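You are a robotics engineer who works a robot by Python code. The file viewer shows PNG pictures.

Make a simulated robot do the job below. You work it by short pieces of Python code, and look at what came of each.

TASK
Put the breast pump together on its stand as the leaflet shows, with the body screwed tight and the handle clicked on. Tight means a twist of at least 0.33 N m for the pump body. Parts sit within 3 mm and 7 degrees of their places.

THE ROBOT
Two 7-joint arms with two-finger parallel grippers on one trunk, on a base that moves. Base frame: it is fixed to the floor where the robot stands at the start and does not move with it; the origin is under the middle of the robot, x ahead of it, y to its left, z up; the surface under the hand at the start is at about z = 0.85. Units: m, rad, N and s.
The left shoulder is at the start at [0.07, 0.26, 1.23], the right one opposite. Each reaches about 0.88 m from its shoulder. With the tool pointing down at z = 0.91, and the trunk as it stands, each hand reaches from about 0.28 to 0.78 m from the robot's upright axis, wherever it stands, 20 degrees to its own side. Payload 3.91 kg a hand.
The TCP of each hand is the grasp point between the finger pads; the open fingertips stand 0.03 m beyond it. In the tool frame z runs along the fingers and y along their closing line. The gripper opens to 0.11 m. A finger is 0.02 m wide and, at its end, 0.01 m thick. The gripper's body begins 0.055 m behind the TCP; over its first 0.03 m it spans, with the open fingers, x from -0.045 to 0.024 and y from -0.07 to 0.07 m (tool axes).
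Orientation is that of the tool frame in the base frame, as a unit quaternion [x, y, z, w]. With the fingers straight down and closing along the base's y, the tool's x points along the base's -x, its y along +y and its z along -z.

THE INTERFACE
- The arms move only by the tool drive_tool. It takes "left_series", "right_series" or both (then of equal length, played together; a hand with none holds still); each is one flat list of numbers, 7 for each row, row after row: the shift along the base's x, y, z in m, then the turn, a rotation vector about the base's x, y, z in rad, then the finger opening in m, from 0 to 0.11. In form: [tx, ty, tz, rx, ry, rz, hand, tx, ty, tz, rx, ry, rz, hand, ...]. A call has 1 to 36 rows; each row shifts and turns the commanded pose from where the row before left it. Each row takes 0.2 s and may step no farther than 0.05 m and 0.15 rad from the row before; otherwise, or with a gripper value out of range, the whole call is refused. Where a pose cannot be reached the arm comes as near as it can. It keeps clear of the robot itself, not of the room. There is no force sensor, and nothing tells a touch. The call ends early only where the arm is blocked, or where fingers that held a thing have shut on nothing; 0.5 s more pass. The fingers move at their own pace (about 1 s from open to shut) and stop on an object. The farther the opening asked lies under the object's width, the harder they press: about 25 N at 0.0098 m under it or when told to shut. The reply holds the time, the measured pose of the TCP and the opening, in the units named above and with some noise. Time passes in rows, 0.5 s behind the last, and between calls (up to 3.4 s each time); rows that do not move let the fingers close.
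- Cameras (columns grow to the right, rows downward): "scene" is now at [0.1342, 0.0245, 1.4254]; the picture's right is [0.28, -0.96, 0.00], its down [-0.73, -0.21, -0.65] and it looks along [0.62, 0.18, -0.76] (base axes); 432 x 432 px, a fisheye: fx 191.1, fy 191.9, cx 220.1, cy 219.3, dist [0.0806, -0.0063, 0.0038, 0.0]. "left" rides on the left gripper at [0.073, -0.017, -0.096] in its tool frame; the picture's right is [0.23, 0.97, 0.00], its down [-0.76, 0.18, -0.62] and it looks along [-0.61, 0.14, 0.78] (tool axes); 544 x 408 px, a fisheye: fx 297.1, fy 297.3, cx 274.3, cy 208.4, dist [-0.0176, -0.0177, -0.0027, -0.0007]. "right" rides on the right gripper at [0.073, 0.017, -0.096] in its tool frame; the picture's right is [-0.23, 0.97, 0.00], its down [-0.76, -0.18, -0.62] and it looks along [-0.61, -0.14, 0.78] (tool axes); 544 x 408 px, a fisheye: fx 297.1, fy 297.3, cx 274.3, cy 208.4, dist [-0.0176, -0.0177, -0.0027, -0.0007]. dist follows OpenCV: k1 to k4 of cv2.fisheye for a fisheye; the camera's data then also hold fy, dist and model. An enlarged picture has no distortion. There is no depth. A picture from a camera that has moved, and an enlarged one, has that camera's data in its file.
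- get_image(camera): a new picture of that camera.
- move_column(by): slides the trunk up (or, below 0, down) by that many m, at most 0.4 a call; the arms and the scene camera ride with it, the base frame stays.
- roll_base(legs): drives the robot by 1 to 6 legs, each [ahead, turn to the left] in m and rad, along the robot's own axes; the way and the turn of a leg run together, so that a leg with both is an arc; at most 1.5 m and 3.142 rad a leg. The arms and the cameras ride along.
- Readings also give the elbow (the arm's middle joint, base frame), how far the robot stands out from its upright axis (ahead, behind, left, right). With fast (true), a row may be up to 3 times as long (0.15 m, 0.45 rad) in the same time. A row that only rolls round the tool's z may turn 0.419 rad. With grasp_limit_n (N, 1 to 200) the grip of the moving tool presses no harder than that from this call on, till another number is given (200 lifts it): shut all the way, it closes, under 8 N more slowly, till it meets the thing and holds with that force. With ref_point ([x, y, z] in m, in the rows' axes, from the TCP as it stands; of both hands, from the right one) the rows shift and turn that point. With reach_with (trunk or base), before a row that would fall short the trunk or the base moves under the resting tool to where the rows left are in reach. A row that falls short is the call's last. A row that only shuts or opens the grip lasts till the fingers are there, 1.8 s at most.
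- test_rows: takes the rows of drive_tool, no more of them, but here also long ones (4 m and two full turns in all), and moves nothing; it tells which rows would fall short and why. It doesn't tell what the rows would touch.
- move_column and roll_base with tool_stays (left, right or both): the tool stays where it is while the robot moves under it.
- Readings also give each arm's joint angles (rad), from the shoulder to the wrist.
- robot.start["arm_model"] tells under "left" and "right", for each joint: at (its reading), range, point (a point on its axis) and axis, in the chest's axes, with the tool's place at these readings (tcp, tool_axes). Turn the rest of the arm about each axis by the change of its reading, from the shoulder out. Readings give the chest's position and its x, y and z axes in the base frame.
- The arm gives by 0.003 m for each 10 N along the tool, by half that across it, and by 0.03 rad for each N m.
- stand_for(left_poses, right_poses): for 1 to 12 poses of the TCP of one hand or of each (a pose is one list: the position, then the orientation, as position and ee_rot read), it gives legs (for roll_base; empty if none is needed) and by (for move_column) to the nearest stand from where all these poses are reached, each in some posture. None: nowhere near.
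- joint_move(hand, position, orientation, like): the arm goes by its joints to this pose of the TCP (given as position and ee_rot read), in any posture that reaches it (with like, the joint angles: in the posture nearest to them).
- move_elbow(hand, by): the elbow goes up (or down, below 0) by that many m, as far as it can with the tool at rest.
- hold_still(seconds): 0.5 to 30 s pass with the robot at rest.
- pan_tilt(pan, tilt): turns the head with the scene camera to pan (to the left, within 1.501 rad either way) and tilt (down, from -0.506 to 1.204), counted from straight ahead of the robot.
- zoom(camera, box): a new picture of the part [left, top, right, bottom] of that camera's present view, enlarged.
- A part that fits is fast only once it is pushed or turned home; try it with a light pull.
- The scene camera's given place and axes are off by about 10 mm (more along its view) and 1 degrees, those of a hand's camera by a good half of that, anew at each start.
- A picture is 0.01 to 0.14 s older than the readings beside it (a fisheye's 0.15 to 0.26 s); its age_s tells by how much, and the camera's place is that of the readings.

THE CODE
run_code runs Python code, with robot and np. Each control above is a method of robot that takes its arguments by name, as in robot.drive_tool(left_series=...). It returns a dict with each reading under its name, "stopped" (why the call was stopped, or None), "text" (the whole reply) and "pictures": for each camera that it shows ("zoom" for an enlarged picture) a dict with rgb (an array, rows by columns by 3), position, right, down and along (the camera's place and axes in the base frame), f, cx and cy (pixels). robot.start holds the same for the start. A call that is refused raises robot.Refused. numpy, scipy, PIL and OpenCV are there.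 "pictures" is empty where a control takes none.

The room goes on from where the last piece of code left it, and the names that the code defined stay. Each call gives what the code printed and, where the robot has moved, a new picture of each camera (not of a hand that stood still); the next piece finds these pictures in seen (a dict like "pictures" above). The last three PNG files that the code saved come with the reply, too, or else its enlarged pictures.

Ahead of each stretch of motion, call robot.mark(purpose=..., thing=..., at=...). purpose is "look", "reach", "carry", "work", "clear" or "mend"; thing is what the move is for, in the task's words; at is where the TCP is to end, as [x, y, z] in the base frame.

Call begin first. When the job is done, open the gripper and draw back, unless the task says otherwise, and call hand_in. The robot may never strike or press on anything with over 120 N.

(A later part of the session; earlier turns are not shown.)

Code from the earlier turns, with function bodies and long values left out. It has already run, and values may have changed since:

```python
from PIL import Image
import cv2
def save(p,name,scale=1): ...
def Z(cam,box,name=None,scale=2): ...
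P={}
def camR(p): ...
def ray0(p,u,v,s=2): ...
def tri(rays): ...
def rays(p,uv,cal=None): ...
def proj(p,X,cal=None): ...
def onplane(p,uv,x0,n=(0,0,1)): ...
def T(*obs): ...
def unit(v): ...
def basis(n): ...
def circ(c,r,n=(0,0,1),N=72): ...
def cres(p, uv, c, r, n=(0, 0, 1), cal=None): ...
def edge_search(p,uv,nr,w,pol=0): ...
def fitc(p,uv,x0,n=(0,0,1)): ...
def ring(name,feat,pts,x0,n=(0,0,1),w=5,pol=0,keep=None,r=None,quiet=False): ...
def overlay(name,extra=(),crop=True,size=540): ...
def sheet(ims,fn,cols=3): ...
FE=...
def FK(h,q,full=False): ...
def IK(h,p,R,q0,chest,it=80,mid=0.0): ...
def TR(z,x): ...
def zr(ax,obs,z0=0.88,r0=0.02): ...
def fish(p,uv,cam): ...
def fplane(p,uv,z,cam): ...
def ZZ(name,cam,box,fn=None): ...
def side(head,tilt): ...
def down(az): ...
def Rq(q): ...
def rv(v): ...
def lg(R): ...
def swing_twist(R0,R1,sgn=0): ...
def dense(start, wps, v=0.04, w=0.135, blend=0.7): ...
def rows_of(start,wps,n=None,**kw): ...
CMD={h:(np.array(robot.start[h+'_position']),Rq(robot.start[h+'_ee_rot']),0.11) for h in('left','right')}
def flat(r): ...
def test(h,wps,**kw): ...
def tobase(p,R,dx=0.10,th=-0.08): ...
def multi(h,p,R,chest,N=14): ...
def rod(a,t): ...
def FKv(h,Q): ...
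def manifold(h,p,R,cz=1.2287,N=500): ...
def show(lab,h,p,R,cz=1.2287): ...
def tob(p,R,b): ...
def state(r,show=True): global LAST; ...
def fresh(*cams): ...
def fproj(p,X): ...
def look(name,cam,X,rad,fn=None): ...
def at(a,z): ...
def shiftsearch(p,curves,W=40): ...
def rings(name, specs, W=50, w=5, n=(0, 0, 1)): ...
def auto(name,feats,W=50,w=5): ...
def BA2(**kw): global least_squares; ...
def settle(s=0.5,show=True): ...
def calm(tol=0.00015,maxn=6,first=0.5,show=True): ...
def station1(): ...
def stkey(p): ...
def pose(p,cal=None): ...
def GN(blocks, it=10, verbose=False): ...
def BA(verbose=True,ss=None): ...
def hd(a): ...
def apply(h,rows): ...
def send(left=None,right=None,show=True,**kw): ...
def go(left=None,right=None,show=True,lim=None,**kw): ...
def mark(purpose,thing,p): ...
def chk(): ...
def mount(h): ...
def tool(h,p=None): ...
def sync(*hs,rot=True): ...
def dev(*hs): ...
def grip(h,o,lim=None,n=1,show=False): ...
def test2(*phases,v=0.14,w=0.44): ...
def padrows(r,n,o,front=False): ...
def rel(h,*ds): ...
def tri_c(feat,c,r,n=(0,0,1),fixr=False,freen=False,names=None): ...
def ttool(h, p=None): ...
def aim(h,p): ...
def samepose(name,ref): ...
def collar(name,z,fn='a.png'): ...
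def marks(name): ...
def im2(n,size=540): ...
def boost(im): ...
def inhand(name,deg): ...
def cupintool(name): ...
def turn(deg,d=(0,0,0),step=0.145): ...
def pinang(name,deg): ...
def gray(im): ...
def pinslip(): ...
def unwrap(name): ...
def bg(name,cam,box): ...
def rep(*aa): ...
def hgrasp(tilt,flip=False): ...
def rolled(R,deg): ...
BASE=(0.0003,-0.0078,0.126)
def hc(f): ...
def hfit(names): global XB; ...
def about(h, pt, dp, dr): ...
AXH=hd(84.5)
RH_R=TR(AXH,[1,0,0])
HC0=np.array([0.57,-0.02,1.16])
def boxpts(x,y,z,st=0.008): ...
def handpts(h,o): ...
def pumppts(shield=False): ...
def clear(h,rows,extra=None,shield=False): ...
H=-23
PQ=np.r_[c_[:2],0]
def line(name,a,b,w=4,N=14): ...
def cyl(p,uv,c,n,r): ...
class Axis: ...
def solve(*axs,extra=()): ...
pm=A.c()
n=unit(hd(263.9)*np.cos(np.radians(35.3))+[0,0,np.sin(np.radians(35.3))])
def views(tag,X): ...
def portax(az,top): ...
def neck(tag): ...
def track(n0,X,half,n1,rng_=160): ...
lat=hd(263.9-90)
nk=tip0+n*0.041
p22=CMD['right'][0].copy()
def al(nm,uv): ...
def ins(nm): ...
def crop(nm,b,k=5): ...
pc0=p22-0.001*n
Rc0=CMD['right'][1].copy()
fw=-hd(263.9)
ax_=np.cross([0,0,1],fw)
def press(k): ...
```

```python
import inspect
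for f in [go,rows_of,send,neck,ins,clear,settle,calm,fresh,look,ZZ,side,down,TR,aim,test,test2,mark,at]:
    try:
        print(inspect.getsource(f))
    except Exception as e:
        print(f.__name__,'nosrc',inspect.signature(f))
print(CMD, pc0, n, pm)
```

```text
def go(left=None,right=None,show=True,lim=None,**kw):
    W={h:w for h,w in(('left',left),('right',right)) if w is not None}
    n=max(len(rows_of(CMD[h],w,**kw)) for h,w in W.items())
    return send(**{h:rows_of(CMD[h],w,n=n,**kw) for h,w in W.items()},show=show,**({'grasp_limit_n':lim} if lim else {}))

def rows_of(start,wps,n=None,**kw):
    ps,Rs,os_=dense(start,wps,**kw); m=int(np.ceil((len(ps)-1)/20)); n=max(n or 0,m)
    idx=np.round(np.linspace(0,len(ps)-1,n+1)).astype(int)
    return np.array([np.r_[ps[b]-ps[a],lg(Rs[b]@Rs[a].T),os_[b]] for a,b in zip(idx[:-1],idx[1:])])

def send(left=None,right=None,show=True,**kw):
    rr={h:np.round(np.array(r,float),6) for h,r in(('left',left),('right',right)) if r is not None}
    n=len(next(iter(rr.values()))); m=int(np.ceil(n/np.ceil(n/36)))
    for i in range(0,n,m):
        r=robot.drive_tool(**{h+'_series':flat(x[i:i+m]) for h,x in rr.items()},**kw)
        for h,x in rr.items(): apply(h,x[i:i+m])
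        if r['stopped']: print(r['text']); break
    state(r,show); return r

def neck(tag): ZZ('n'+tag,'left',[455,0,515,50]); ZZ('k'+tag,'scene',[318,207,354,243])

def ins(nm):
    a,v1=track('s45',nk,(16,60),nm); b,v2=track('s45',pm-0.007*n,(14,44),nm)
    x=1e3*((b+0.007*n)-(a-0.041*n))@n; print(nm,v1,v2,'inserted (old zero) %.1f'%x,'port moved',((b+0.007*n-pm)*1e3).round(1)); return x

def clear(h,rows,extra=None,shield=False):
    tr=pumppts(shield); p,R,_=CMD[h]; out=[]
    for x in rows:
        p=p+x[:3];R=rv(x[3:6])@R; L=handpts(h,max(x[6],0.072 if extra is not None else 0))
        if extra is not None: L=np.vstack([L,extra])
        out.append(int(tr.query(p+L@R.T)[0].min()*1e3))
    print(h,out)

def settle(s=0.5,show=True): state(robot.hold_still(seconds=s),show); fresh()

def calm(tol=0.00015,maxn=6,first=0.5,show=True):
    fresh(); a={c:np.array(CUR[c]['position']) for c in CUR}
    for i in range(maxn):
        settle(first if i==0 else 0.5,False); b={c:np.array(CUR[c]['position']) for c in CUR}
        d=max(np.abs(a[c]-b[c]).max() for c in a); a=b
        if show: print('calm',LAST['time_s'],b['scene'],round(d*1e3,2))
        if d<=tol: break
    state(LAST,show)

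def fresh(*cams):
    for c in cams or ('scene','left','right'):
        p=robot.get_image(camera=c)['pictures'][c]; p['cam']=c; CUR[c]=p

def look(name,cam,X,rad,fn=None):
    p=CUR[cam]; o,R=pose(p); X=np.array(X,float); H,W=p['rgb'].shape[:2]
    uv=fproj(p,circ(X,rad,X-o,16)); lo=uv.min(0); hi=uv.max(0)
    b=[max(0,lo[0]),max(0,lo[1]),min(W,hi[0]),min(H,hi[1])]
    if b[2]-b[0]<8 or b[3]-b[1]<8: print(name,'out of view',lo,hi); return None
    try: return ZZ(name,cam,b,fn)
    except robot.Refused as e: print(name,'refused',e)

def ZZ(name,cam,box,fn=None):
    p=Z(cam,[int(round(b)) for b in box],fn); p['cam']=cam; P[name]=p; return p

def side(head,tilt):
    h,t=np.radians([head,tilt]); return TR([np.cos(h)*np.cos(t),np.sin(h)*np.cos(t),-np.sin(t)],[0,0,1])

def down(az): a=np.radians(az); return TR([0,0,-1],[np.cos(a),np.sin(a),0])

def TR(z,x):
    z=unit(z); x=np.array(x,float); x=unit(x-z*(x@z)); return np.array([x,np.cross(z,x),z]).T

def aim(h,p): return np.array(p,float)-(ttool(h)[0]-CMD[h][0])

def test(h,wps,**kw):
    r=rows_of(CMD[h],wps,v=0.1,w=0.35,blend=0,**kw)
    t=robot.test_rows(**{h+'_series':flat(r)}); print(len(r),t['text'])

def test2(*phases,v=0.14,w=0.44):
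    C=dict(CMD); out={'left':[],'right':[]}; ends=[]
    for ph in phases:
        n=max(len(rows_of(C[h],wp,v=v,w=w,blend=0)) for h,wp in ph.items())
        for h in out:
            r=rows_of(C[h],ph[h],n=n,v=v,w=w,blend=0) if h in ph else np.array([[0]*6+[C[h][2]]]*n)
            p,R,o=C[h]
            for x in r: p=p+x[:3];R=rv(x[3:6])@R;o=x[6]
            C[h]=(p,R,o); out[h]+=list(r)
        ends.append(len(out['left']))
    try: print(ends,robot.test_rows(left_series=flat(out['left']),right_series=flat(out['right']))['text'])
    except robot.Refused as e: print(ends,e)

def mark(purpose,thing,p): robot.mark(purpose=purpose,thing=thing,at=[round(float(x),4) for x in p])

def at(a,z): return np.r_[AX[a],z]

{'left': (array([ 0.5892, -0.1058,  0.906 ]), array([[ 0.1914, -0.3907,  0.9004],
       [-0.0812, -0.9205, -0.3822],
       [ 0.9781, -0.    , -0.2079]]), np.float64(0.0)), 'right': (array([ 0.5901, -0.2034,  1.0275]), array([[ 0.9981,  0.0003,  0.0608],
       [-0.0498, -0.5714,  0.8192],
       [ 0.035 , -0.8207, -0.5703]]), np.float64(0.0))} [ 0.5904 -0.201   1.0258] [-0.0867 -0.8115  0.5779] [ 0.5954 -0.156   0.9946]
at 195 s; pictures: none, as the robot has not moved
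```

```python
mark('work','shield',pc0-0.003*n)
go(right=[(pc0-0.003*n,None,None)],v=0.006)
settle(show=False)
neck('60')
ins('k60')
sheet([P['n60']['rgb'],P['k60']['rgb']],'a.png',2)
```

```text
stopped: None t 196.0 chest [-0.0002, -0.0081, 1.2297]
left [ 0.5889 -0.1044  0.905 ] err mm [-0.3  1.4 -1. ] rot err [-0.0062  0.0001  0.0025] open 0.0508 q [ 0.84 -0.05 -1.68  1.39  0.7  -0.78 -2.37] el [0.32 0.25 0.98]
right [ 0.5932 -0.1999  1.0252] err mm [ 2.5 -1.4  1.1] rot err [-0.0023 -0.0025  0.0008] open 0.0718 q [ 1.66  1.03 -1.88  1.71 -0.5   0.56 -0.48] el [ 0.36 -0.53  1.24]
k60 0.87 0.99 inserted (old zero) 22.2 port moved [ 0.2  1.9 -0.5]
Traceback (most recent call last):
  File "code102", line 6, in <module>
    sheet([P['n60']['rgb'],P['k60']['rgb']],'a.png',2)
    ~~~~~^^^^^^^^^^^^^^^^^^^^^^^^^^^^^^^^^^^^^^^^^^^^^
  File "code8", line 89, in sheet
    Image.fromarray(np.vstack([np.hstack(ims[i:i+cols]) for i in range(0,len(ims),cols)])).save(fn)
                               ~~~~~~~~~^^^^^^^^^^^^^^^
ValueError: all the input array dimensions except for the concatenation axis must match exactly, but along dimension 0, the array at index 0 has size 544 and the array at index 1 has size 432
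at 197 s; pictures: scene, right, 770_zoom.png, 771_zoom.png
```

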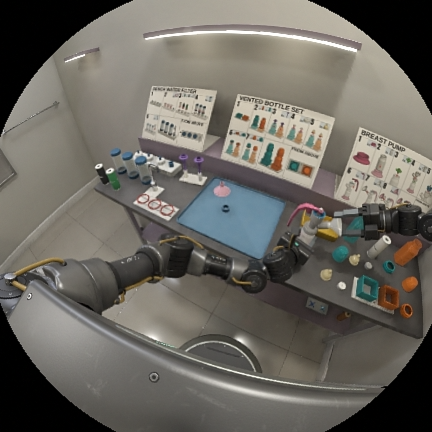

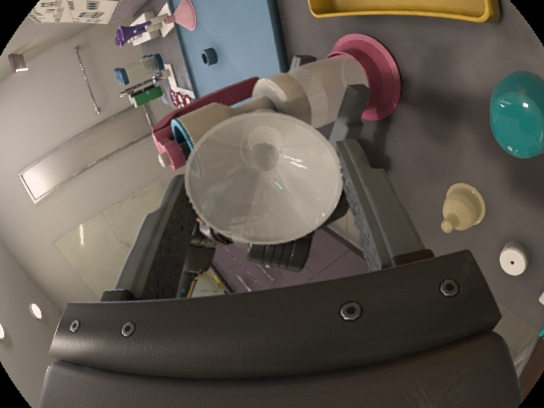

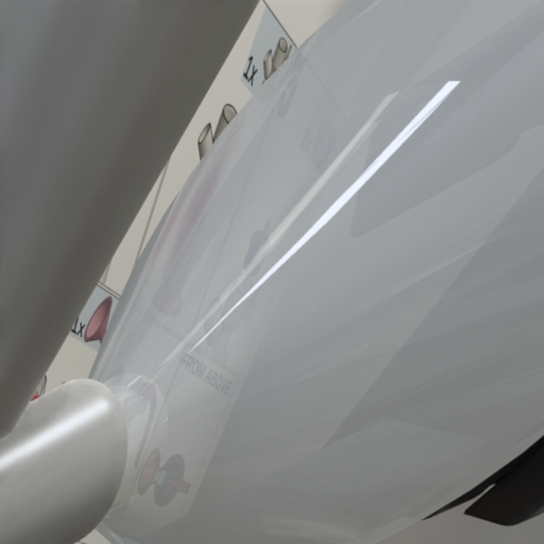

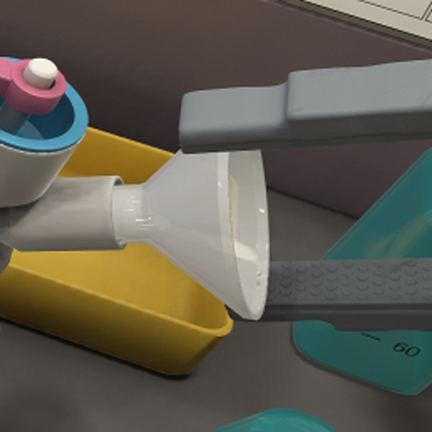

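```python
print([k for k in P.keys() if 'lea' in k or 'lf' in k])
Image.fromarray(cv2.resize(P['leaf']['rgb'],(1000,1000),interpolation=cv2.INTER_CUBIC)).save('a.png')
import os,glob
print(sorted(glob.glob('*.png'))[:80])
```

```text
['leaf', 'lfA', 'lfB']
['a.png', 'b.png', 'c.png']
at 197 s; pictures: a.png
```

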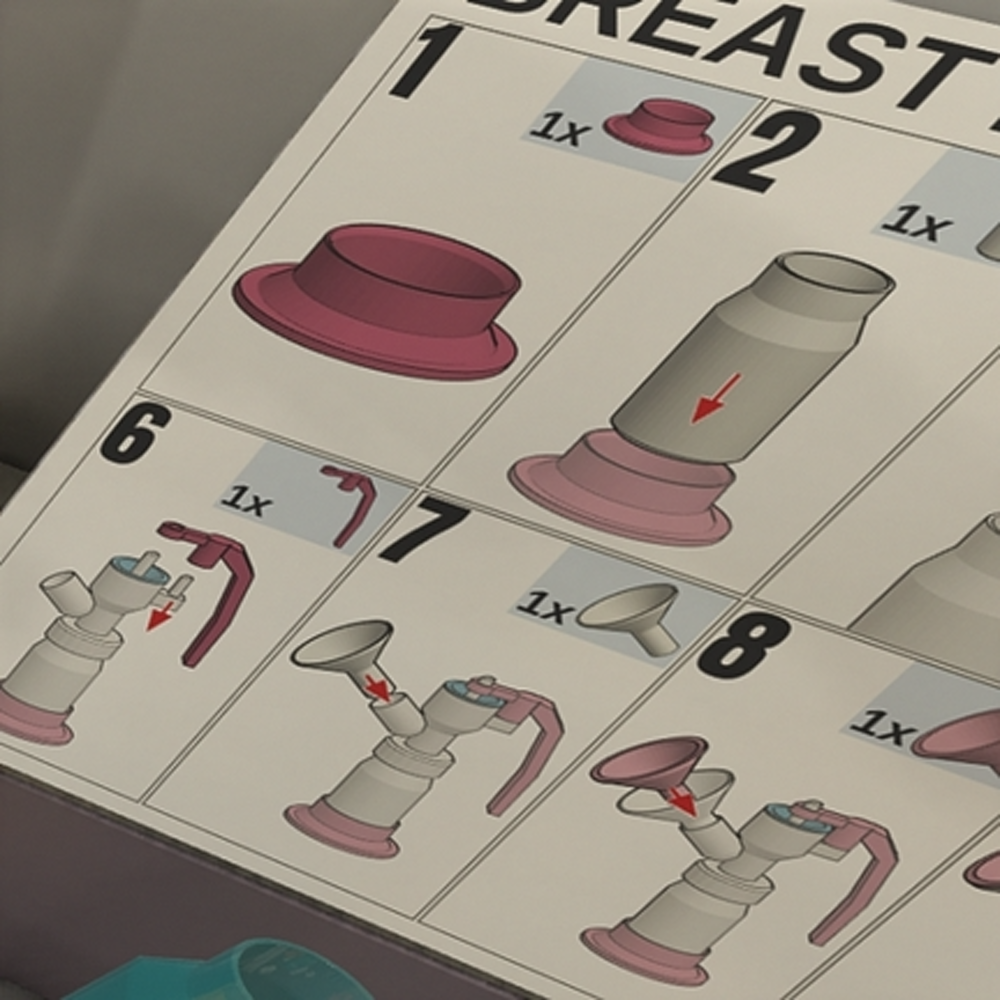

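```python
sheet([im2('lfA',800),im2('lfB',800)],'a.png',2)
look('cuS','scene',at('cu',0.88),0.055); sheet([im2('cuS',800)],'b.png',1)
```

```text
at 197 s; pictures: a.png, b.png
```

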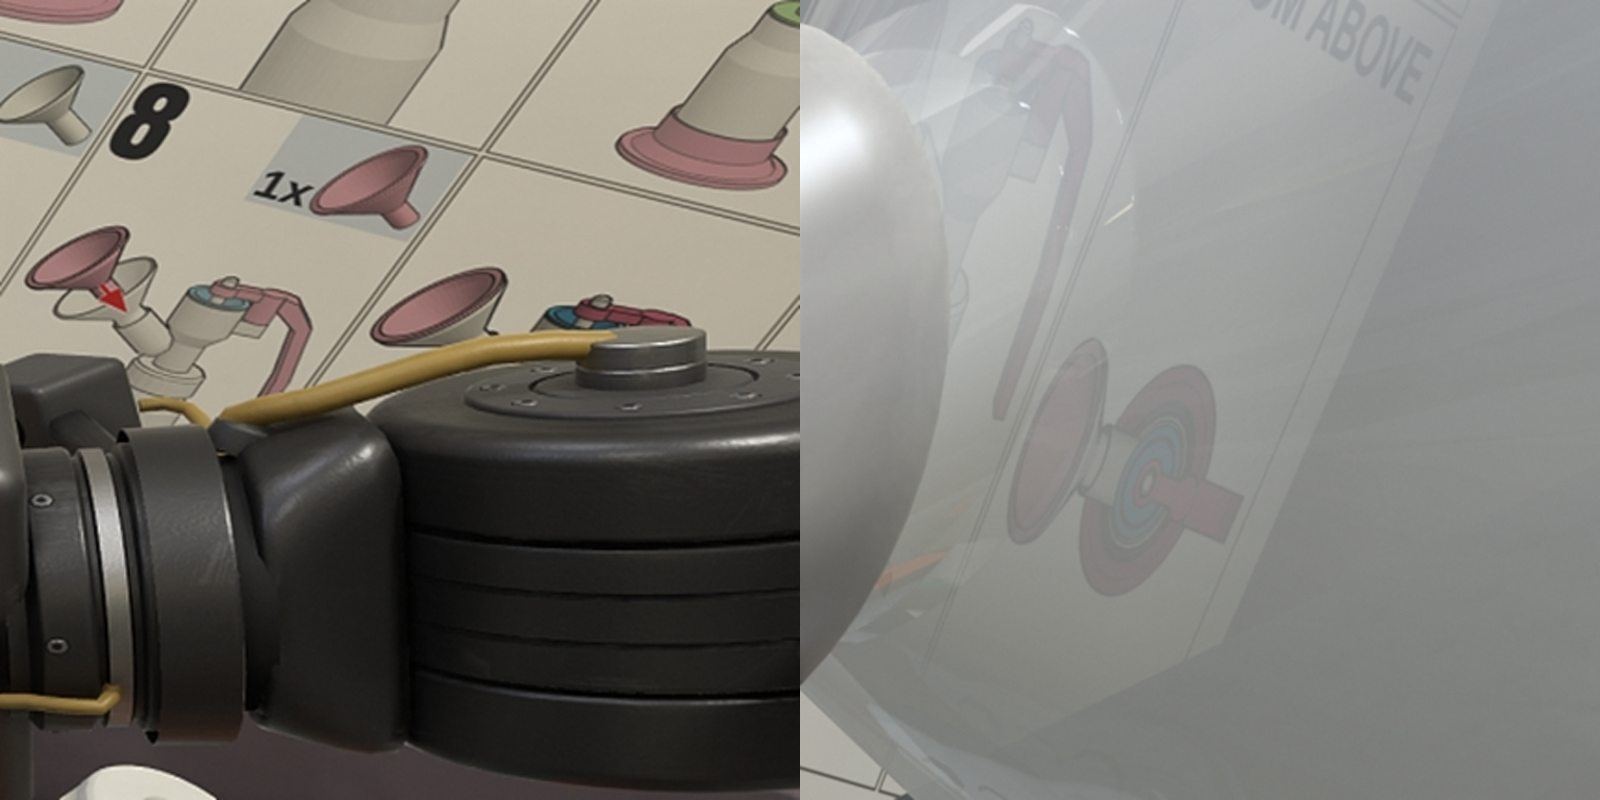

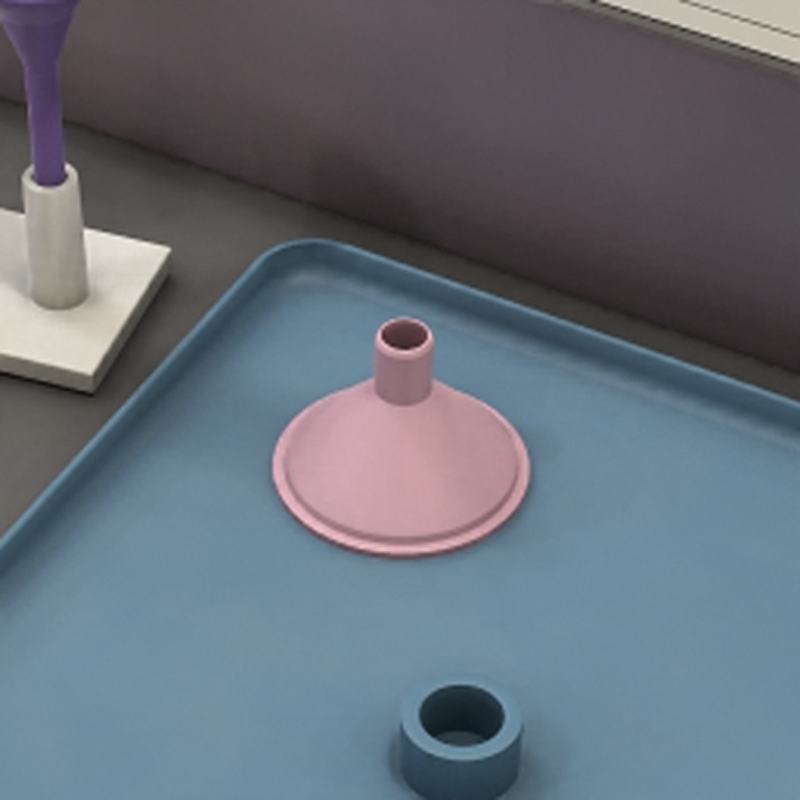

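```python
print(H,PQ,AXH,HC0,BASE)
def cugrasp(head,tilt,ztip=0.8925,beyond=0.002):
    R=side(head,tilt); tip=at('cu',ztip)+beyond*hd(head); return tip-0.029*R[:,2],R
def lh_R(mt):
    # left orientation with the tool-frame mouth direction mt along -AXH, tool x forward
    A=TR(mt,[1,0,0]); B=TR(-AXH,[1,0,0]); return B@A.T
pL,RL,_=CMD['left']
for head,tilt in[(0,90),(0,75),(0,60),(-15,60),(-15,70),(10,60)]:
    g,Rg=cugrasp(head,min(tilt,89.9))
    rimt=Rg.T@(at('cu',0.857)-g); mt=Rg.T@np.array([0,0,-1.])
    RH=lh_R(mt); ph=HC0-RH@rimt
    print(head,tilt,g,rimt,ph)
    test2({'left':[(pL-0.10*hd(H)+[0,0,0.02],RL,0.072)],'right':[(pc0+0.06*n,None,0.092)]},
      {'left':[(g-0.07*Rg[:,2],Rg,0.05),(g,Rg,0.05)],'right':[(HC0-0.08*AXH,RH_R,0.10)]},
      {'left':[(g+[0,0,0.08],Rg,0.0),(ph,RH,0)]})
```

```text
-23 [ 0.5998 -0.1089  0.    ] [0.0958 0.9954 0.    ] [ 0.57 -0.02  1.16] (0.0003, -0.0078, 0.126)
0 90 [0.7384 0.2764 0.9215] [-0.0021  0.      0.0645] [0.5781 0.044  1.16  ]
[1, 5, 10] left hand would fall short: row 5, 6, 7 (row 5: joint 3 at its end (1 is at the shoulder); short by 0.059 m and 0.14 rad; another posture of the arm reaches the last pose; with reach_with the robot looks for a place from which the rows are in reach)
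0 75 [0.731  0.2764 0.9205] [-0.0111  0.      0.0628] [0.5706 0.0437 1.16  ]
[1, 5, 10] left hand would fall short: row 8, 9, 10 (row 8: the arm would meet the robot's body; short by 0.074 m and 0.367 rad; another posture of the arm reaches the last pose; with reach_with the robot looks for a place from which the rows are in reach)
0 60 [0.724  0.2764 0.9176] [-0.0195  0.      0.0587] [0.5634 0.0415 1.16  ]
[1, 5, 10] every row is in reach
-15 60 [0.7244 0.2797 0.9176] [-0.0195 -0.      0.0587] [0.5634 0.0415 1.16  ]
[1, 5, 10] every row is in reach
-15 70 [0.7288 0.2785 0.9198] [-0.014  -0.      0.0617] [0.5681 0.0432 1.16  ]
[1, 5, 10] every row is in reach
10 60 [0.7242 0.2742 0.9176] [-0.0195  0.      0.0587] [0.5634 0.0415 1.16  ]
[1, 5, 10] every row is in reach
at 197 s; pictures: scene
```

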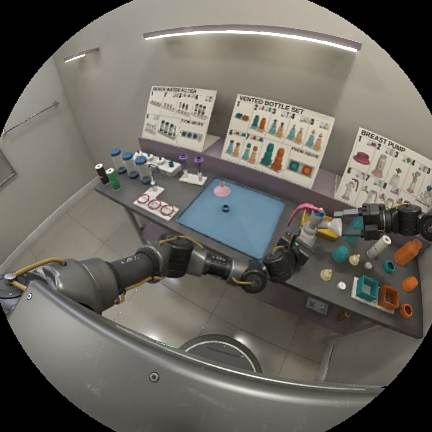

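```python
mark('clear','shield',pc0+0.06*n)
r0=np.r_[0.002*n,0,0,0,0.0]
rows=[r0,[0]*6+[0.094]]
st=(CMD['right'][0]+0.002*n,CMD['right'][1],0.094)
rows+=list(rows_of(st,[(pc0+0.06*n,None,0.094)],v=0.02))
print(np.array(rows))
send(right=rows)
settle(show=False); neck('61'); ins('k61')
look('r61','right',pm+0.035*n,0.06)
sheet([im2('k61'),im2('r61'),im2('k60')],'a.png',3)
```

```text
[[-0.0002 -0.0016  0.0012  0.      0.      0.      0.    ]
 [ 0.      0.      0.      0.      0.      0.      0.094 ]
 [-0.0002 -0.0021  0.0015  0.      0.     -0.      0.094 ]
 [-0.001  -0.0093  0.0066  0.      0.     -0.      0.094 ]
 [-0.0014 -0.0133  0.0095  0.      0.     -0.      0.094 ]
 [-0.0014 -0.0133  0.0095  0.      0.     -0.      0.094 ]
 [-0.001  -0.0093  0.0066  0.      0.     -0.      0.094 ]
 [-0.0002 -0.0021  0.0015  0.      0.     -0.      0.094 ]]
stopped: None t 198.6 chest [-0.0001, -0.0082, 1.2296]
left [ 0.5891 -0.1048  0.905 ] err mm [-0.1  1.  -1. ] rot err [-0.0044  0.0026  0.001 ] open 0.0508 q [ 0.84 -0.05 -1.67  1.39  0.7  -0.78 -2.37] el [0.32 0.25 0.98]
right [ 0.5874 -0.2489  1.0608] err mm [2.2 0.8 0.3] rot err [-0.004  -0.0007  0.0017] open 0.0936 q [ 1.75  1.12 -1.87  1.69 -0.61  0.68 -0.53] el [ 0.33 -0.56  1.25]
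k61 0.99 0.99 inserted (old zero) 22.1 port moved [0.1 1.2 0.2]
at 199 s; pictures: scene, right, a.png
```

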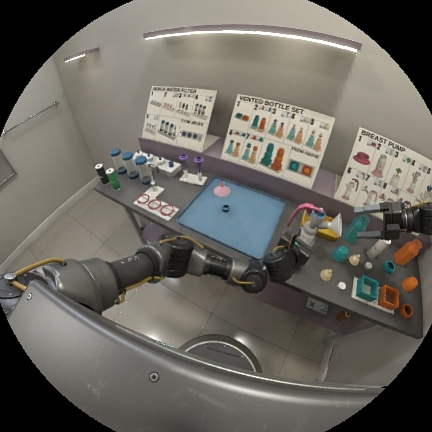

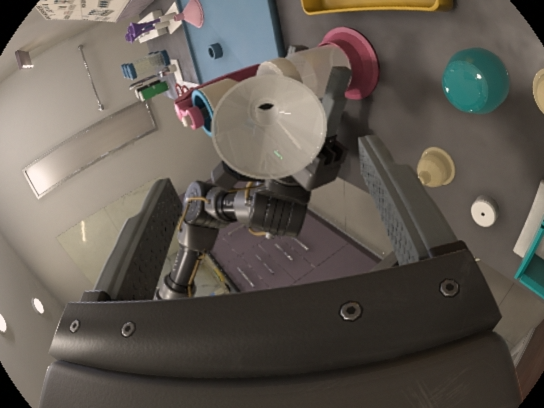

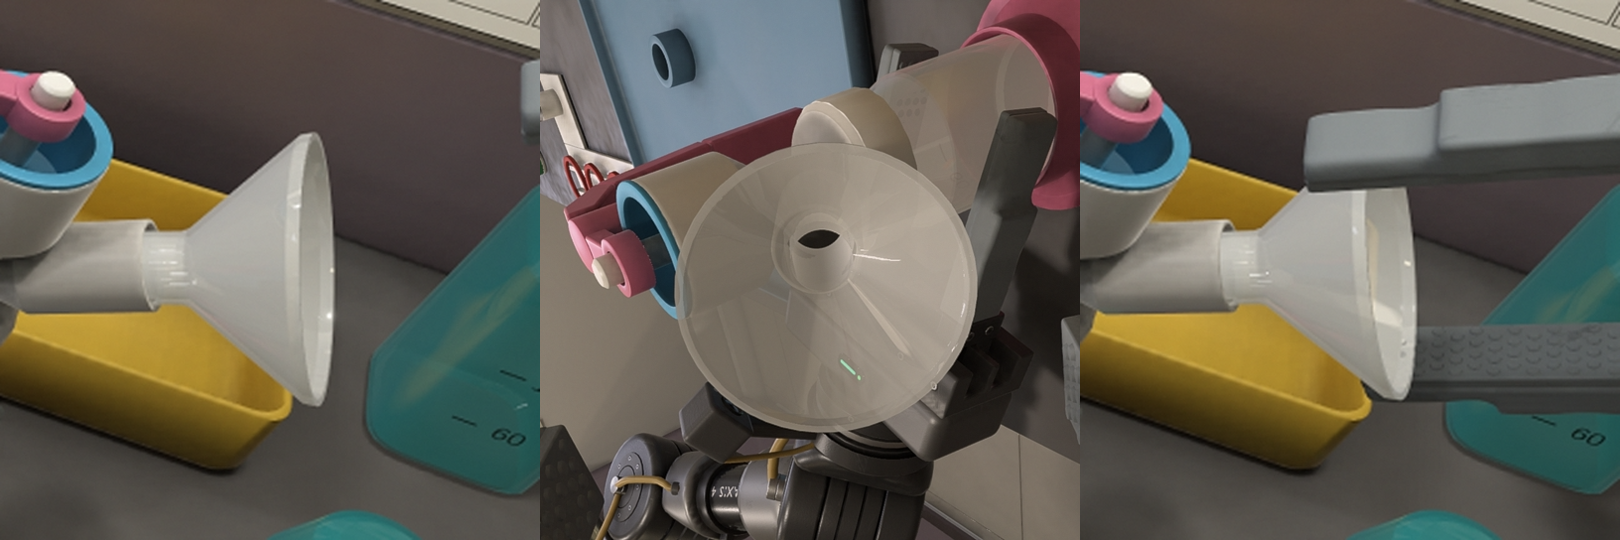

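```python
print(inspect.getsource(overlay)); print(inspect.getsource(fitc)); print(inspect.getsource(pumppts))
sc=pm+0.035*n
look('s61','scene',sc,0.05)
for nm,fn in(('r61','a.png'),('s61','b.png')):
    overlay(P[nm],[circ(sc,0.0368,n),circ(pm,0.013,n)],fn)
```

```text
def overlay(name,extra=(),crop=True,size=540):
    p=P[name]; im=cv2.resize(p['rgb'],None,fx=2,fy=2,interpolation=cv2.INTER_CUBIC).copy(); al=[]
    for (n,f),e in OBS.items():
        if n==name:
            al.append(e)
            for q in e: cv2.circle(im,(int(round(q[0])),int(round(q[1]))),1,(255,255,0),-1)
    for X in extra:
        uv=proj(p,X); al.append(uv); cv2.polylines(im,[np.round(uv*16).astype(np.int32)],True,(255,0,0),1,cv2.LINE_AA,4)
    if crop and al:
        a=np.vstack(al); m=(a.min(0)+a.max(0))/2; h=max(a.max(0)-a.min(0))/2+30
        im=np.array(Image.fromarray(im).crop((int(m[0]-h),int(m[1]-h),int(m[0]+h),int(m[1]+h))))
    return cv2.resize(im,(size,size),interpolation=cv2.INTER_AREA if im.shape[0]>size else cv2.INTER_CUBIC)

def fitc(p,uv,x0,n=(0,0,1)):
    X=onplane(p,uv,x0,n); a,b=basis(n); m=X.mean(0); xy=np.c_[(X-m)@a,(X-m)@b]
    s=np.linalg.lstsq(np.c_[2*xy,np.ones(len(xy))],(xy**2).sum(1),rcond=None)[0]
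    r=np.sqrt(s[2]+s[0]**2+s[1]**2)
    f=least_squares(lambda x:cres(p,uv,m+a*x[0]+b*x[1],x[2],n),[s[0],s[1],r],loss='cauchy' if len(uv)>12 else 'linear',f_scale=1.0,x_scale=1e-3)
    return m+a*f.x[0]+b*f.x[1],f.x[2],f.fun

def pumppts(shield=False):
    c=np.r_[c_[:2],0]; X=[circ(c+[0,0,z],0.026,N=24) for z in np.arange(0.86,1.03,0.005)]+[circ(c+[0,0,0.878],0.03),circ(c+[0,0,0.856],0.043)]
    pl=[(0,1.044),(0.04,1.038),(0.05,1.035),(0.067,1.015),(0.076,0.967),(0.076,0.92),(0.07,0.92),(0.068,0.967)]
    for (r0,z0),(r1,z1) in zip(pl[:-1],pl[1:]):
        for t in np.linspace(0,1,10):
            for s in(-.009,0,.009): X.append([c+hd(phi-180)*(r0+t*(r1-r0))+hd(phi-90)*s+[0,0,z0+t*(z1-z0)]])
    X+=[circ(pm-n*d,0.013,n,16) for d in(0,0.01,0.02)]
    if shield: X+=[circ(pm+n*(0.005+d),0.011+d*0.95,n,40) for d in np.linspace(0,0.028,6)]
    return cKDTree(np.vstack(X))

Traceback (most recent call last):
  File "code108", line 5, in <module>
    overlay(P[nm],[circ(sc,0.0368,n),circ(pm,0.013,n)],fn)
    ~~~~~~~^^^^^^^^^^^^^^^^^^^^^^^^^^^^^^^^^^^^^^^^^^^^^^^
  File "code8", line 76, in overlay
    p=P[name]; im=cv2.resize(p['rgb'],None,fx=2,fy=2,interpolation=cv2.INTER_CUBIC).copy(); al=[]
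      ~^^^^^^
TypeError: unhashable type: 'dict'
at 199 s; pictures: 790_zoom.png
```

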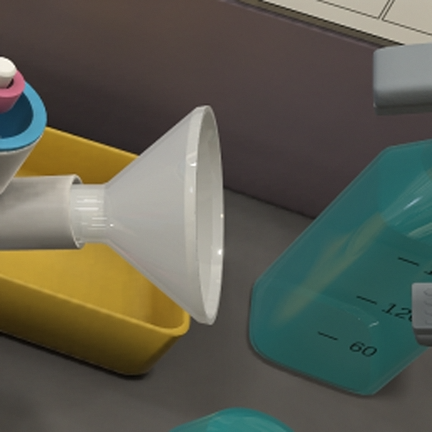

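```python
rings('r61',[('shr',sc,0.0368,0)],40,5,n=n)
rings('s61',[('shr',sc,0.0368,0)],30,5,n=n)
c,r,nn=tri_c('shr',sc,0.0368,n,freen=True)
print((c-pm)@n, np.degrees(np.arccos(nn@n)), np.degrees(np.arcsin(nn[2])), np.degrees(np.arctan2(nn[1],nn[0]))%360)
sheet([overlay(nm,[circ(c,r,nn),circ(pm,0.013,n)],size=800) for nm in('r61','s61')],'a.png',2)
```

```text
r61 shr d mm [-0.6 -1.5 -2.2] dr -0.12 54
s61 shr d mm [-2.3  0.1 -0.2] dr -0.52 24
shr [ 0.5916 -0.1855  1.0124] r 0.0367 [-0.0873 -0.8163  0.5711] [('r61', 1.1), ('s61', 2.3)]
0.03453605980840021 0.47625979508332356 34.82378498913768 263.89202084848125
at 199 s; pictures: a.png
```

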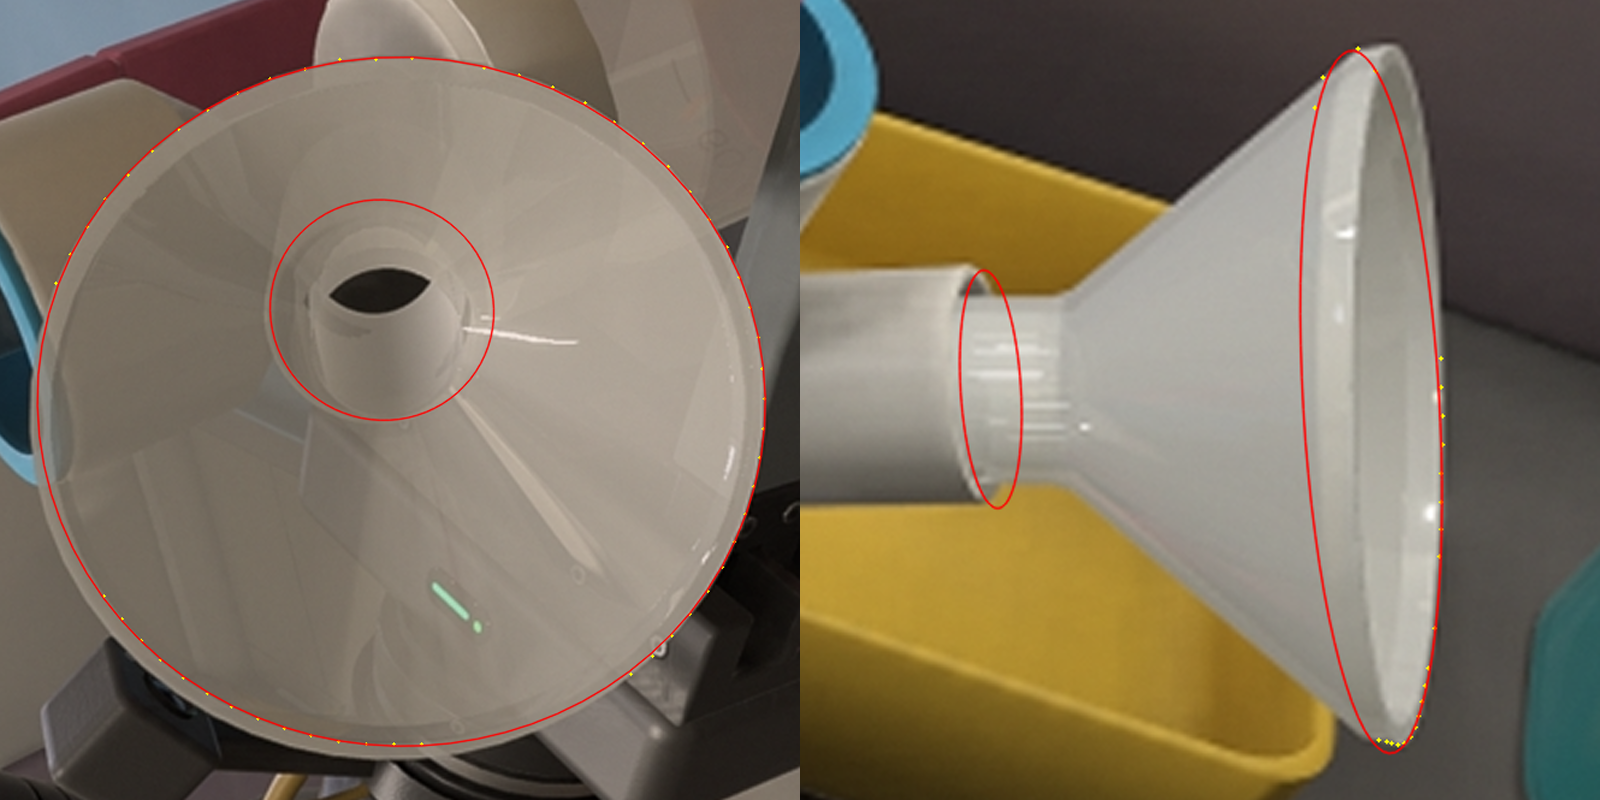

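```python
CH,CT=-15,62
g,Rg=cugrasp(CH,CT)
pL,RL,_=CMD['left']
wl=[(pL-0.06*hd(H)+[0,0,0.003],RL,0.070),(pL-0.105*hd(H)+[0,0.01,0.025],RL,0.070),(np.array([0.50,0.06,0.98]),side(-20,28),0.06),(g-0.10*Rg[:,2]+[-0.02,-0.03,0],side(CH,58),0.05),(g-0.05*Rg[:,2],Rg,0.045)]
stL=(pL,RL,0.070)
rl=rows_of(stL,wl,v=0.035)
print(len(rl)); clear('left',rl,shield=True)
wr=[(HC0-0.10*AXH,RH_R,0.10)]
rr=rows_of(CMD['right'],wr,n=len(rl),v=0.035); clear('right',rr,shield=True)
print(robot.test_rows(left_series=flat(rl),right_series=flat(rr))['text'])
```

```text
19
left [8, 9, 22, 43, 61, 73, 83, 88, 94, 104, 122, 147, 173, 194, 219, 242, 255, 263, 265]
right [52, 50, 47, 43, 38, 34, 31, 24, 15, 9, 12, 20, 28, 36, 42, 47, 49, 49, 49]
every row is in reach
at 199 s; pictures: scene
```

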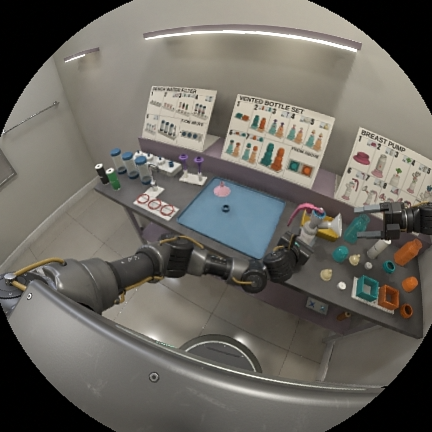

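```python
pR,RR,_=CMD['right']
wr=[(pR+[-0.005,0.015,0.075],rv(0.5*lg(RH_R@RR.T))@RR,0.10),(HC0-0.10*AXH,RH_R,0.10)]
rr=rows_of(CMD['right'],wr,n=len(rl),v=0.035); clear('right',rr,shield=True)
t=robot.test_rows(left_series=flat(rl),right_series=flat(rr))['text']; print(t)
if 'every row' in t:
    mark('clear','bottle',pL)
    send(left=[[0]*6+[0.070]],show=False)
    mark('reach','cushion',g)
    send(left=rl,right=rr)
    calm(show=False)
    look('l62','left',at('cu',0.88),0.055); look('s62','scene',at('cu',0.88),0.055); look('p62','scene',pm,0.08)
    sheet([im2('l62'),im2('s62'),im2('p62')],'a.png',3)
```

```text
right [52, 52, 53, 54, 58, 63, 65, 60, 54, 44, 38, 38, 39, 42, 46, 49, 51, 49, 49]
every row is in reach
stopped: None t 206.1 chest [-0.0002, -0.0083, 1.2289]
left [0.7028 0.2875 0.9609] err mm [ 0.2  2.  -1.4] rot err [-0.0009  0.0018  0.001 ] open 0.0446 q [ 1.51  0.42 -1.56  1.1  -1.06 -0.18 -1.32] el [0.38 0.43 1.21]
right [ 0.5628 -0.1196  1.1592] err mm [ 2.4 -0.1 -0.8] rot err [-0.0042  0.0016  0.0069] open 0.0994 q [ 1.43  1.07 -1.6   1.91  0.05  0.52 -0.14] el [ 0.35 -0.54  1.2 ]
at 207 s; pictures: scene, right, left, a.png
```

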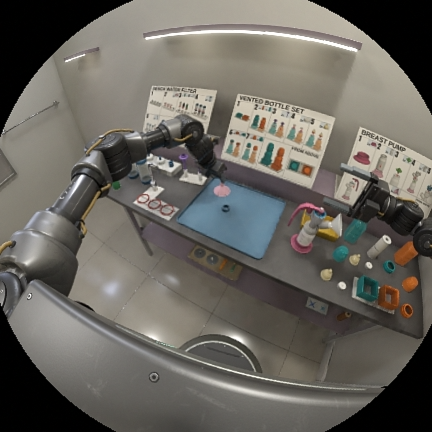

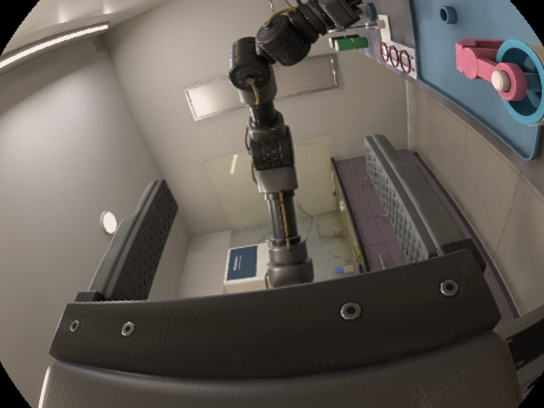

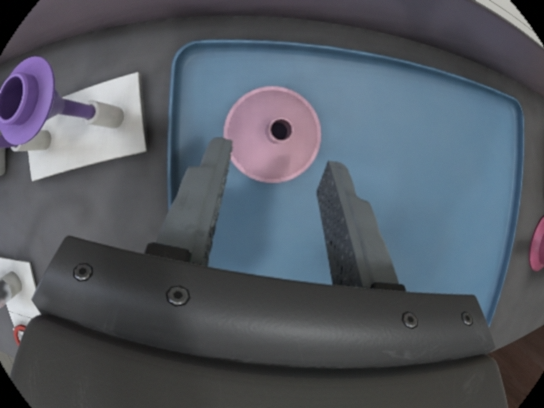

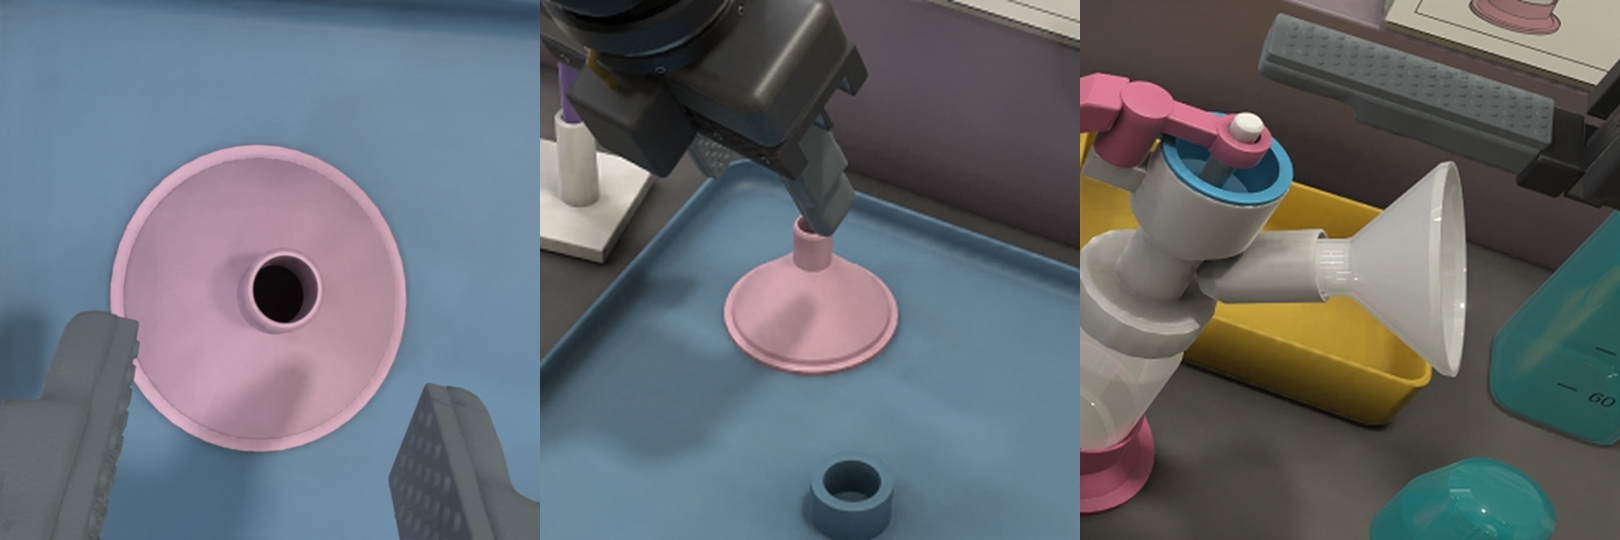

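```python
print({k:v for k,v in FE.items() if k.startswith('cu')})
o=auto('l62',['cu_rim','cu_hole'],80)
o2=auto('s62',['cu_rim'],40)
print(o,o2)
print(ttool('left'),tool('left'),CMD['left'])
sheet([overlay('l62',size=700),overlay('s62',size=700)],'a.png',2)
```

```text
{'cup_in': ['body', np.float64(0.93566876481066), np.float64(0.02001977029780186)], 'cu_rim': ['cu', np.float64(0.8569787746507652), np.float64(0.03687233946292288)], 'cu_hole': ['cu', np.float64(0.9044005224661015), np.float64(0.006437985332753021)], 'cup_out': ['body', np.float64(0.9384704977146445), np.float64(0.021435250766594156)]}
l62 cu_rim d mm [-0.1 -0.4 -0. ] dr -0.22 68
l62 cu_hole d mm [-0.1 -0.4  0. ] dr -0.08 72
s62 cu_rim d mm [-0.   0.2 -0. ] dr 0.10 64
{'cu_rim': (array([0.7364, 0.2761, 0.857 ]), np.float64(0.036656315489719746)), 'cu_hole': (array([0.7364, 0.276 , 0.9044]), np.float64(0.006353008707472683))} {'cu_rim': (array([0.7364, 0.2766, 0.857 ]), np.float64(0.03697259430902149))}
(array([0.7029, 0.2871, 0.9596]), array([[ 0.8532, -0.2572,  0.4537],
       [-0.2281, -0.9664, -0.1189],
       [ 0.469 , -0.0021, -0.8832]])) (array([0.7029, 0.2871, 0.9596]), array([[ 0.8532, -0.2572,  0.4537],
       [-0.2281, -0.9664, -0.1189],
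       [ 0.469 , -0.0021, -0.8832]])) (array([0.7026, 0.2855, 0.9623]), array([[ 0.8529, -0.2588,  0.4535],
       [-0.2285, -0.9659, -0.1215],
       [ 0.4695,  0.    , -0.8829]]), np.float64(0.045))
at 207 s; pictures: a.png
```

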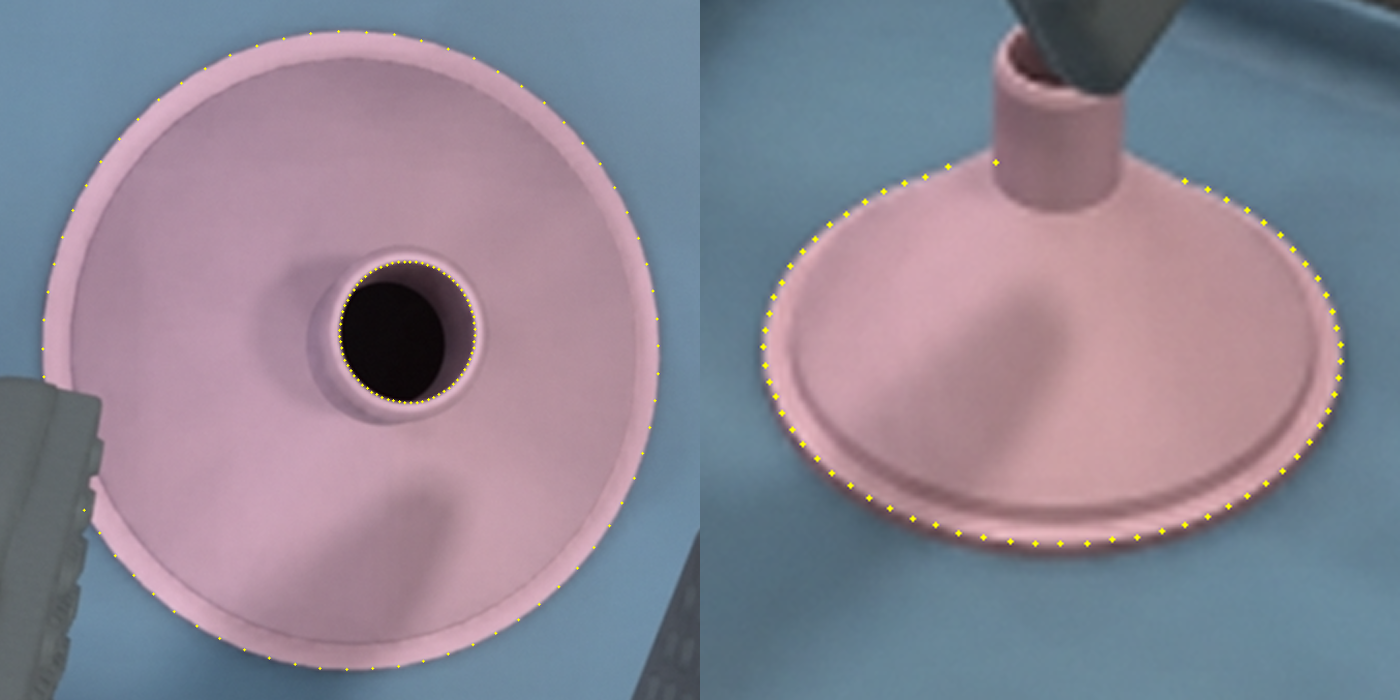

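```python
g,Rg=cugrasp(CH,CT,0.891,0.002)
gc=g+[-0.0003,-0.0018,0.0008]
mark('reach','cushion',gc)
rows=list(rows_of(CMD['left'],[(gc,Rg,0.034)],v=0.016))+[[0]*6+[0.034],[0]*6+[0.0]]
send(left=rows,grasp_limit_n=25)
settle(show=False)
look('l63','left',at('cu',0.88),0.055); look('s63','scene',at('cu',0.88),0.055)
o=auto('l63',['cu_rim'],60); o2=auto('s63',['cu_rim'],40)
sheet([im2('l63',700),im2('s63',700)],'a.png',2)
```

```text
stopped: None t 209.3 chest [-0.0001, -0.0083, 1.2289]
left [0.7248 0.2794 0.9171] err mm [-0.2  1.8 -0.3] rot err [0.0029 0.0013 0.002 ] open 0.0152 q [ 1.45  0.32 -1.6   0.9  -0.97 -0.14 -1.42] el [0.39 0.39 1.18]
right [ 0.5629 -0.1197  1.1591] err mm [ 2.5 -0.2 -0.9] rot err [-0.0042  0.0016  0.0069] open 0.0994 q [ 1.43  1.07 -1.6   1.91  0.05  0.52 -0.14] el [ 0.35 -0.54  1.2 ]
l63 cu_rim d mm [-1.5 -1.3 -0. ] dr -0.01 55
s63 cu_rim d mm [-0.1 -0.4 -0. ] dr 0.09 63
at 210 s; pictures: scene, left, a.png
```

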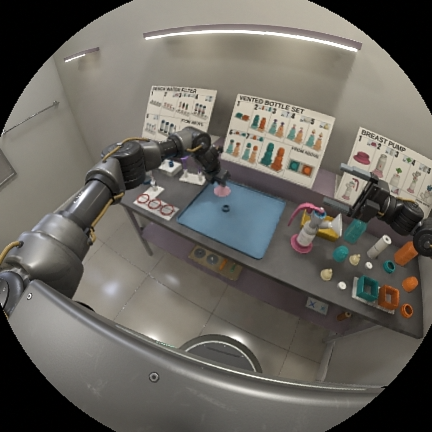

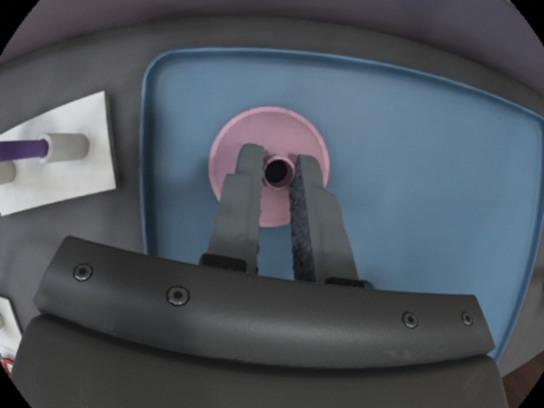

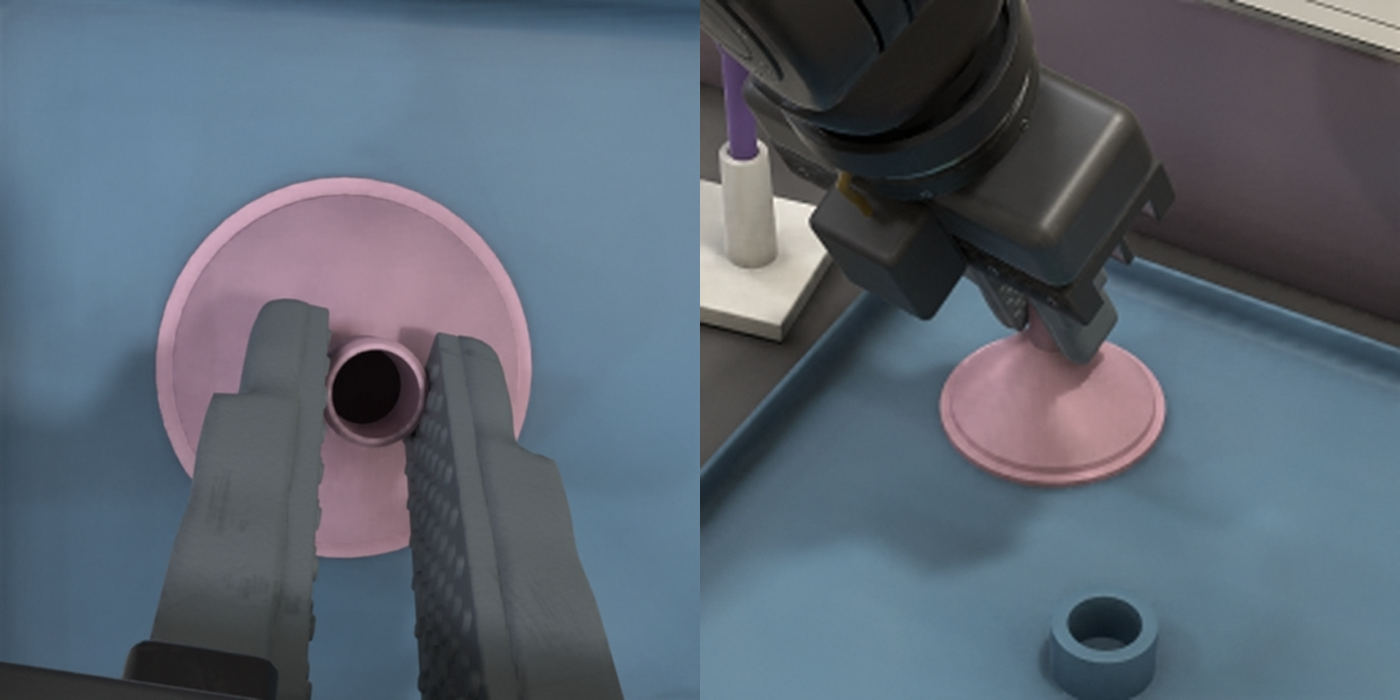

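```python
tp,tR=ttool('left')
rimt=tR.T@(o['cu_rim'][0]-tp); mt=tR.T@np.array([0,0,-1.]); print(rimt,mt)
RHc=lh_R(mt); ph=HC0-RHc@rimt
pL,RL,_=CMD['left']
wl=[(pL+[-0.01,0,0.05],RL,0.0),(ph+[0,0.05,0],rv(0.85*lg(RHc@RL.T))@RL,0),(ph,RHc,0)]
rl=rows_of(CMD['left'],wl,v=0.035)
rr=rows_of(CMD['right'],[(HC0-0.05*AXH-[0.002,0,0],RH_R,0.096)],n=len(rl))
clear('left',rl,shield=True); clear('right',rr,shield=True)
t=robot.test_rows(left_series=flat(rl),right_series=flat(rr))['text']; print(len(rl),t)
if 'every row' in t:
    mark('carry','cushion',ph)
    send(left=rl,right=rr)
    calm(show=False)
    for c in('left','right','scene'): look(c[0]+'64',c,HC0+0.005*AXH,0.06)
    sheet([im2('l64'),im2('r64'),im2('s64')],'a.png',3)
```

```text
[-0.0172  0.0006  0.0577] [-0.4684  0.003   0.8835]
left [259, 258, 255, 246, 236, 230, 217, 199, 184, 174, 167, 162, 158, 147, 136, 134]
right [49, 49, 48, 48, 47, 46, 46, 46, 47, 46, 47, 47, 47, 47, 47, 47]
16 every row is in reach
stopped: None t 213.5 chest [0.0, -0.0068, 1.229]
left [0.5639 0.0428 1.1582] err mm [-0.   2.9 -1.4] rot err [-0.0001  0.0051  0.0014] open 0.0152 q [ 1.02  0.48 -0.9   1.85 -0.52  0.   -0.35] el [0.32 0.45 1.06]
right [ 0.5655 -0.0667  1.1589] err mm [ 2.3  3.1 -1.1] rot err [-0.0042  0.0016  0.0069] open 0.0957 q [ 1.44  0.96 -1.61  1.91  0.06  0.4  -0.14] el [ 0.38 -0.52  1.2 ]
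at 215 s; pictures: scene, right, left, a.png
```

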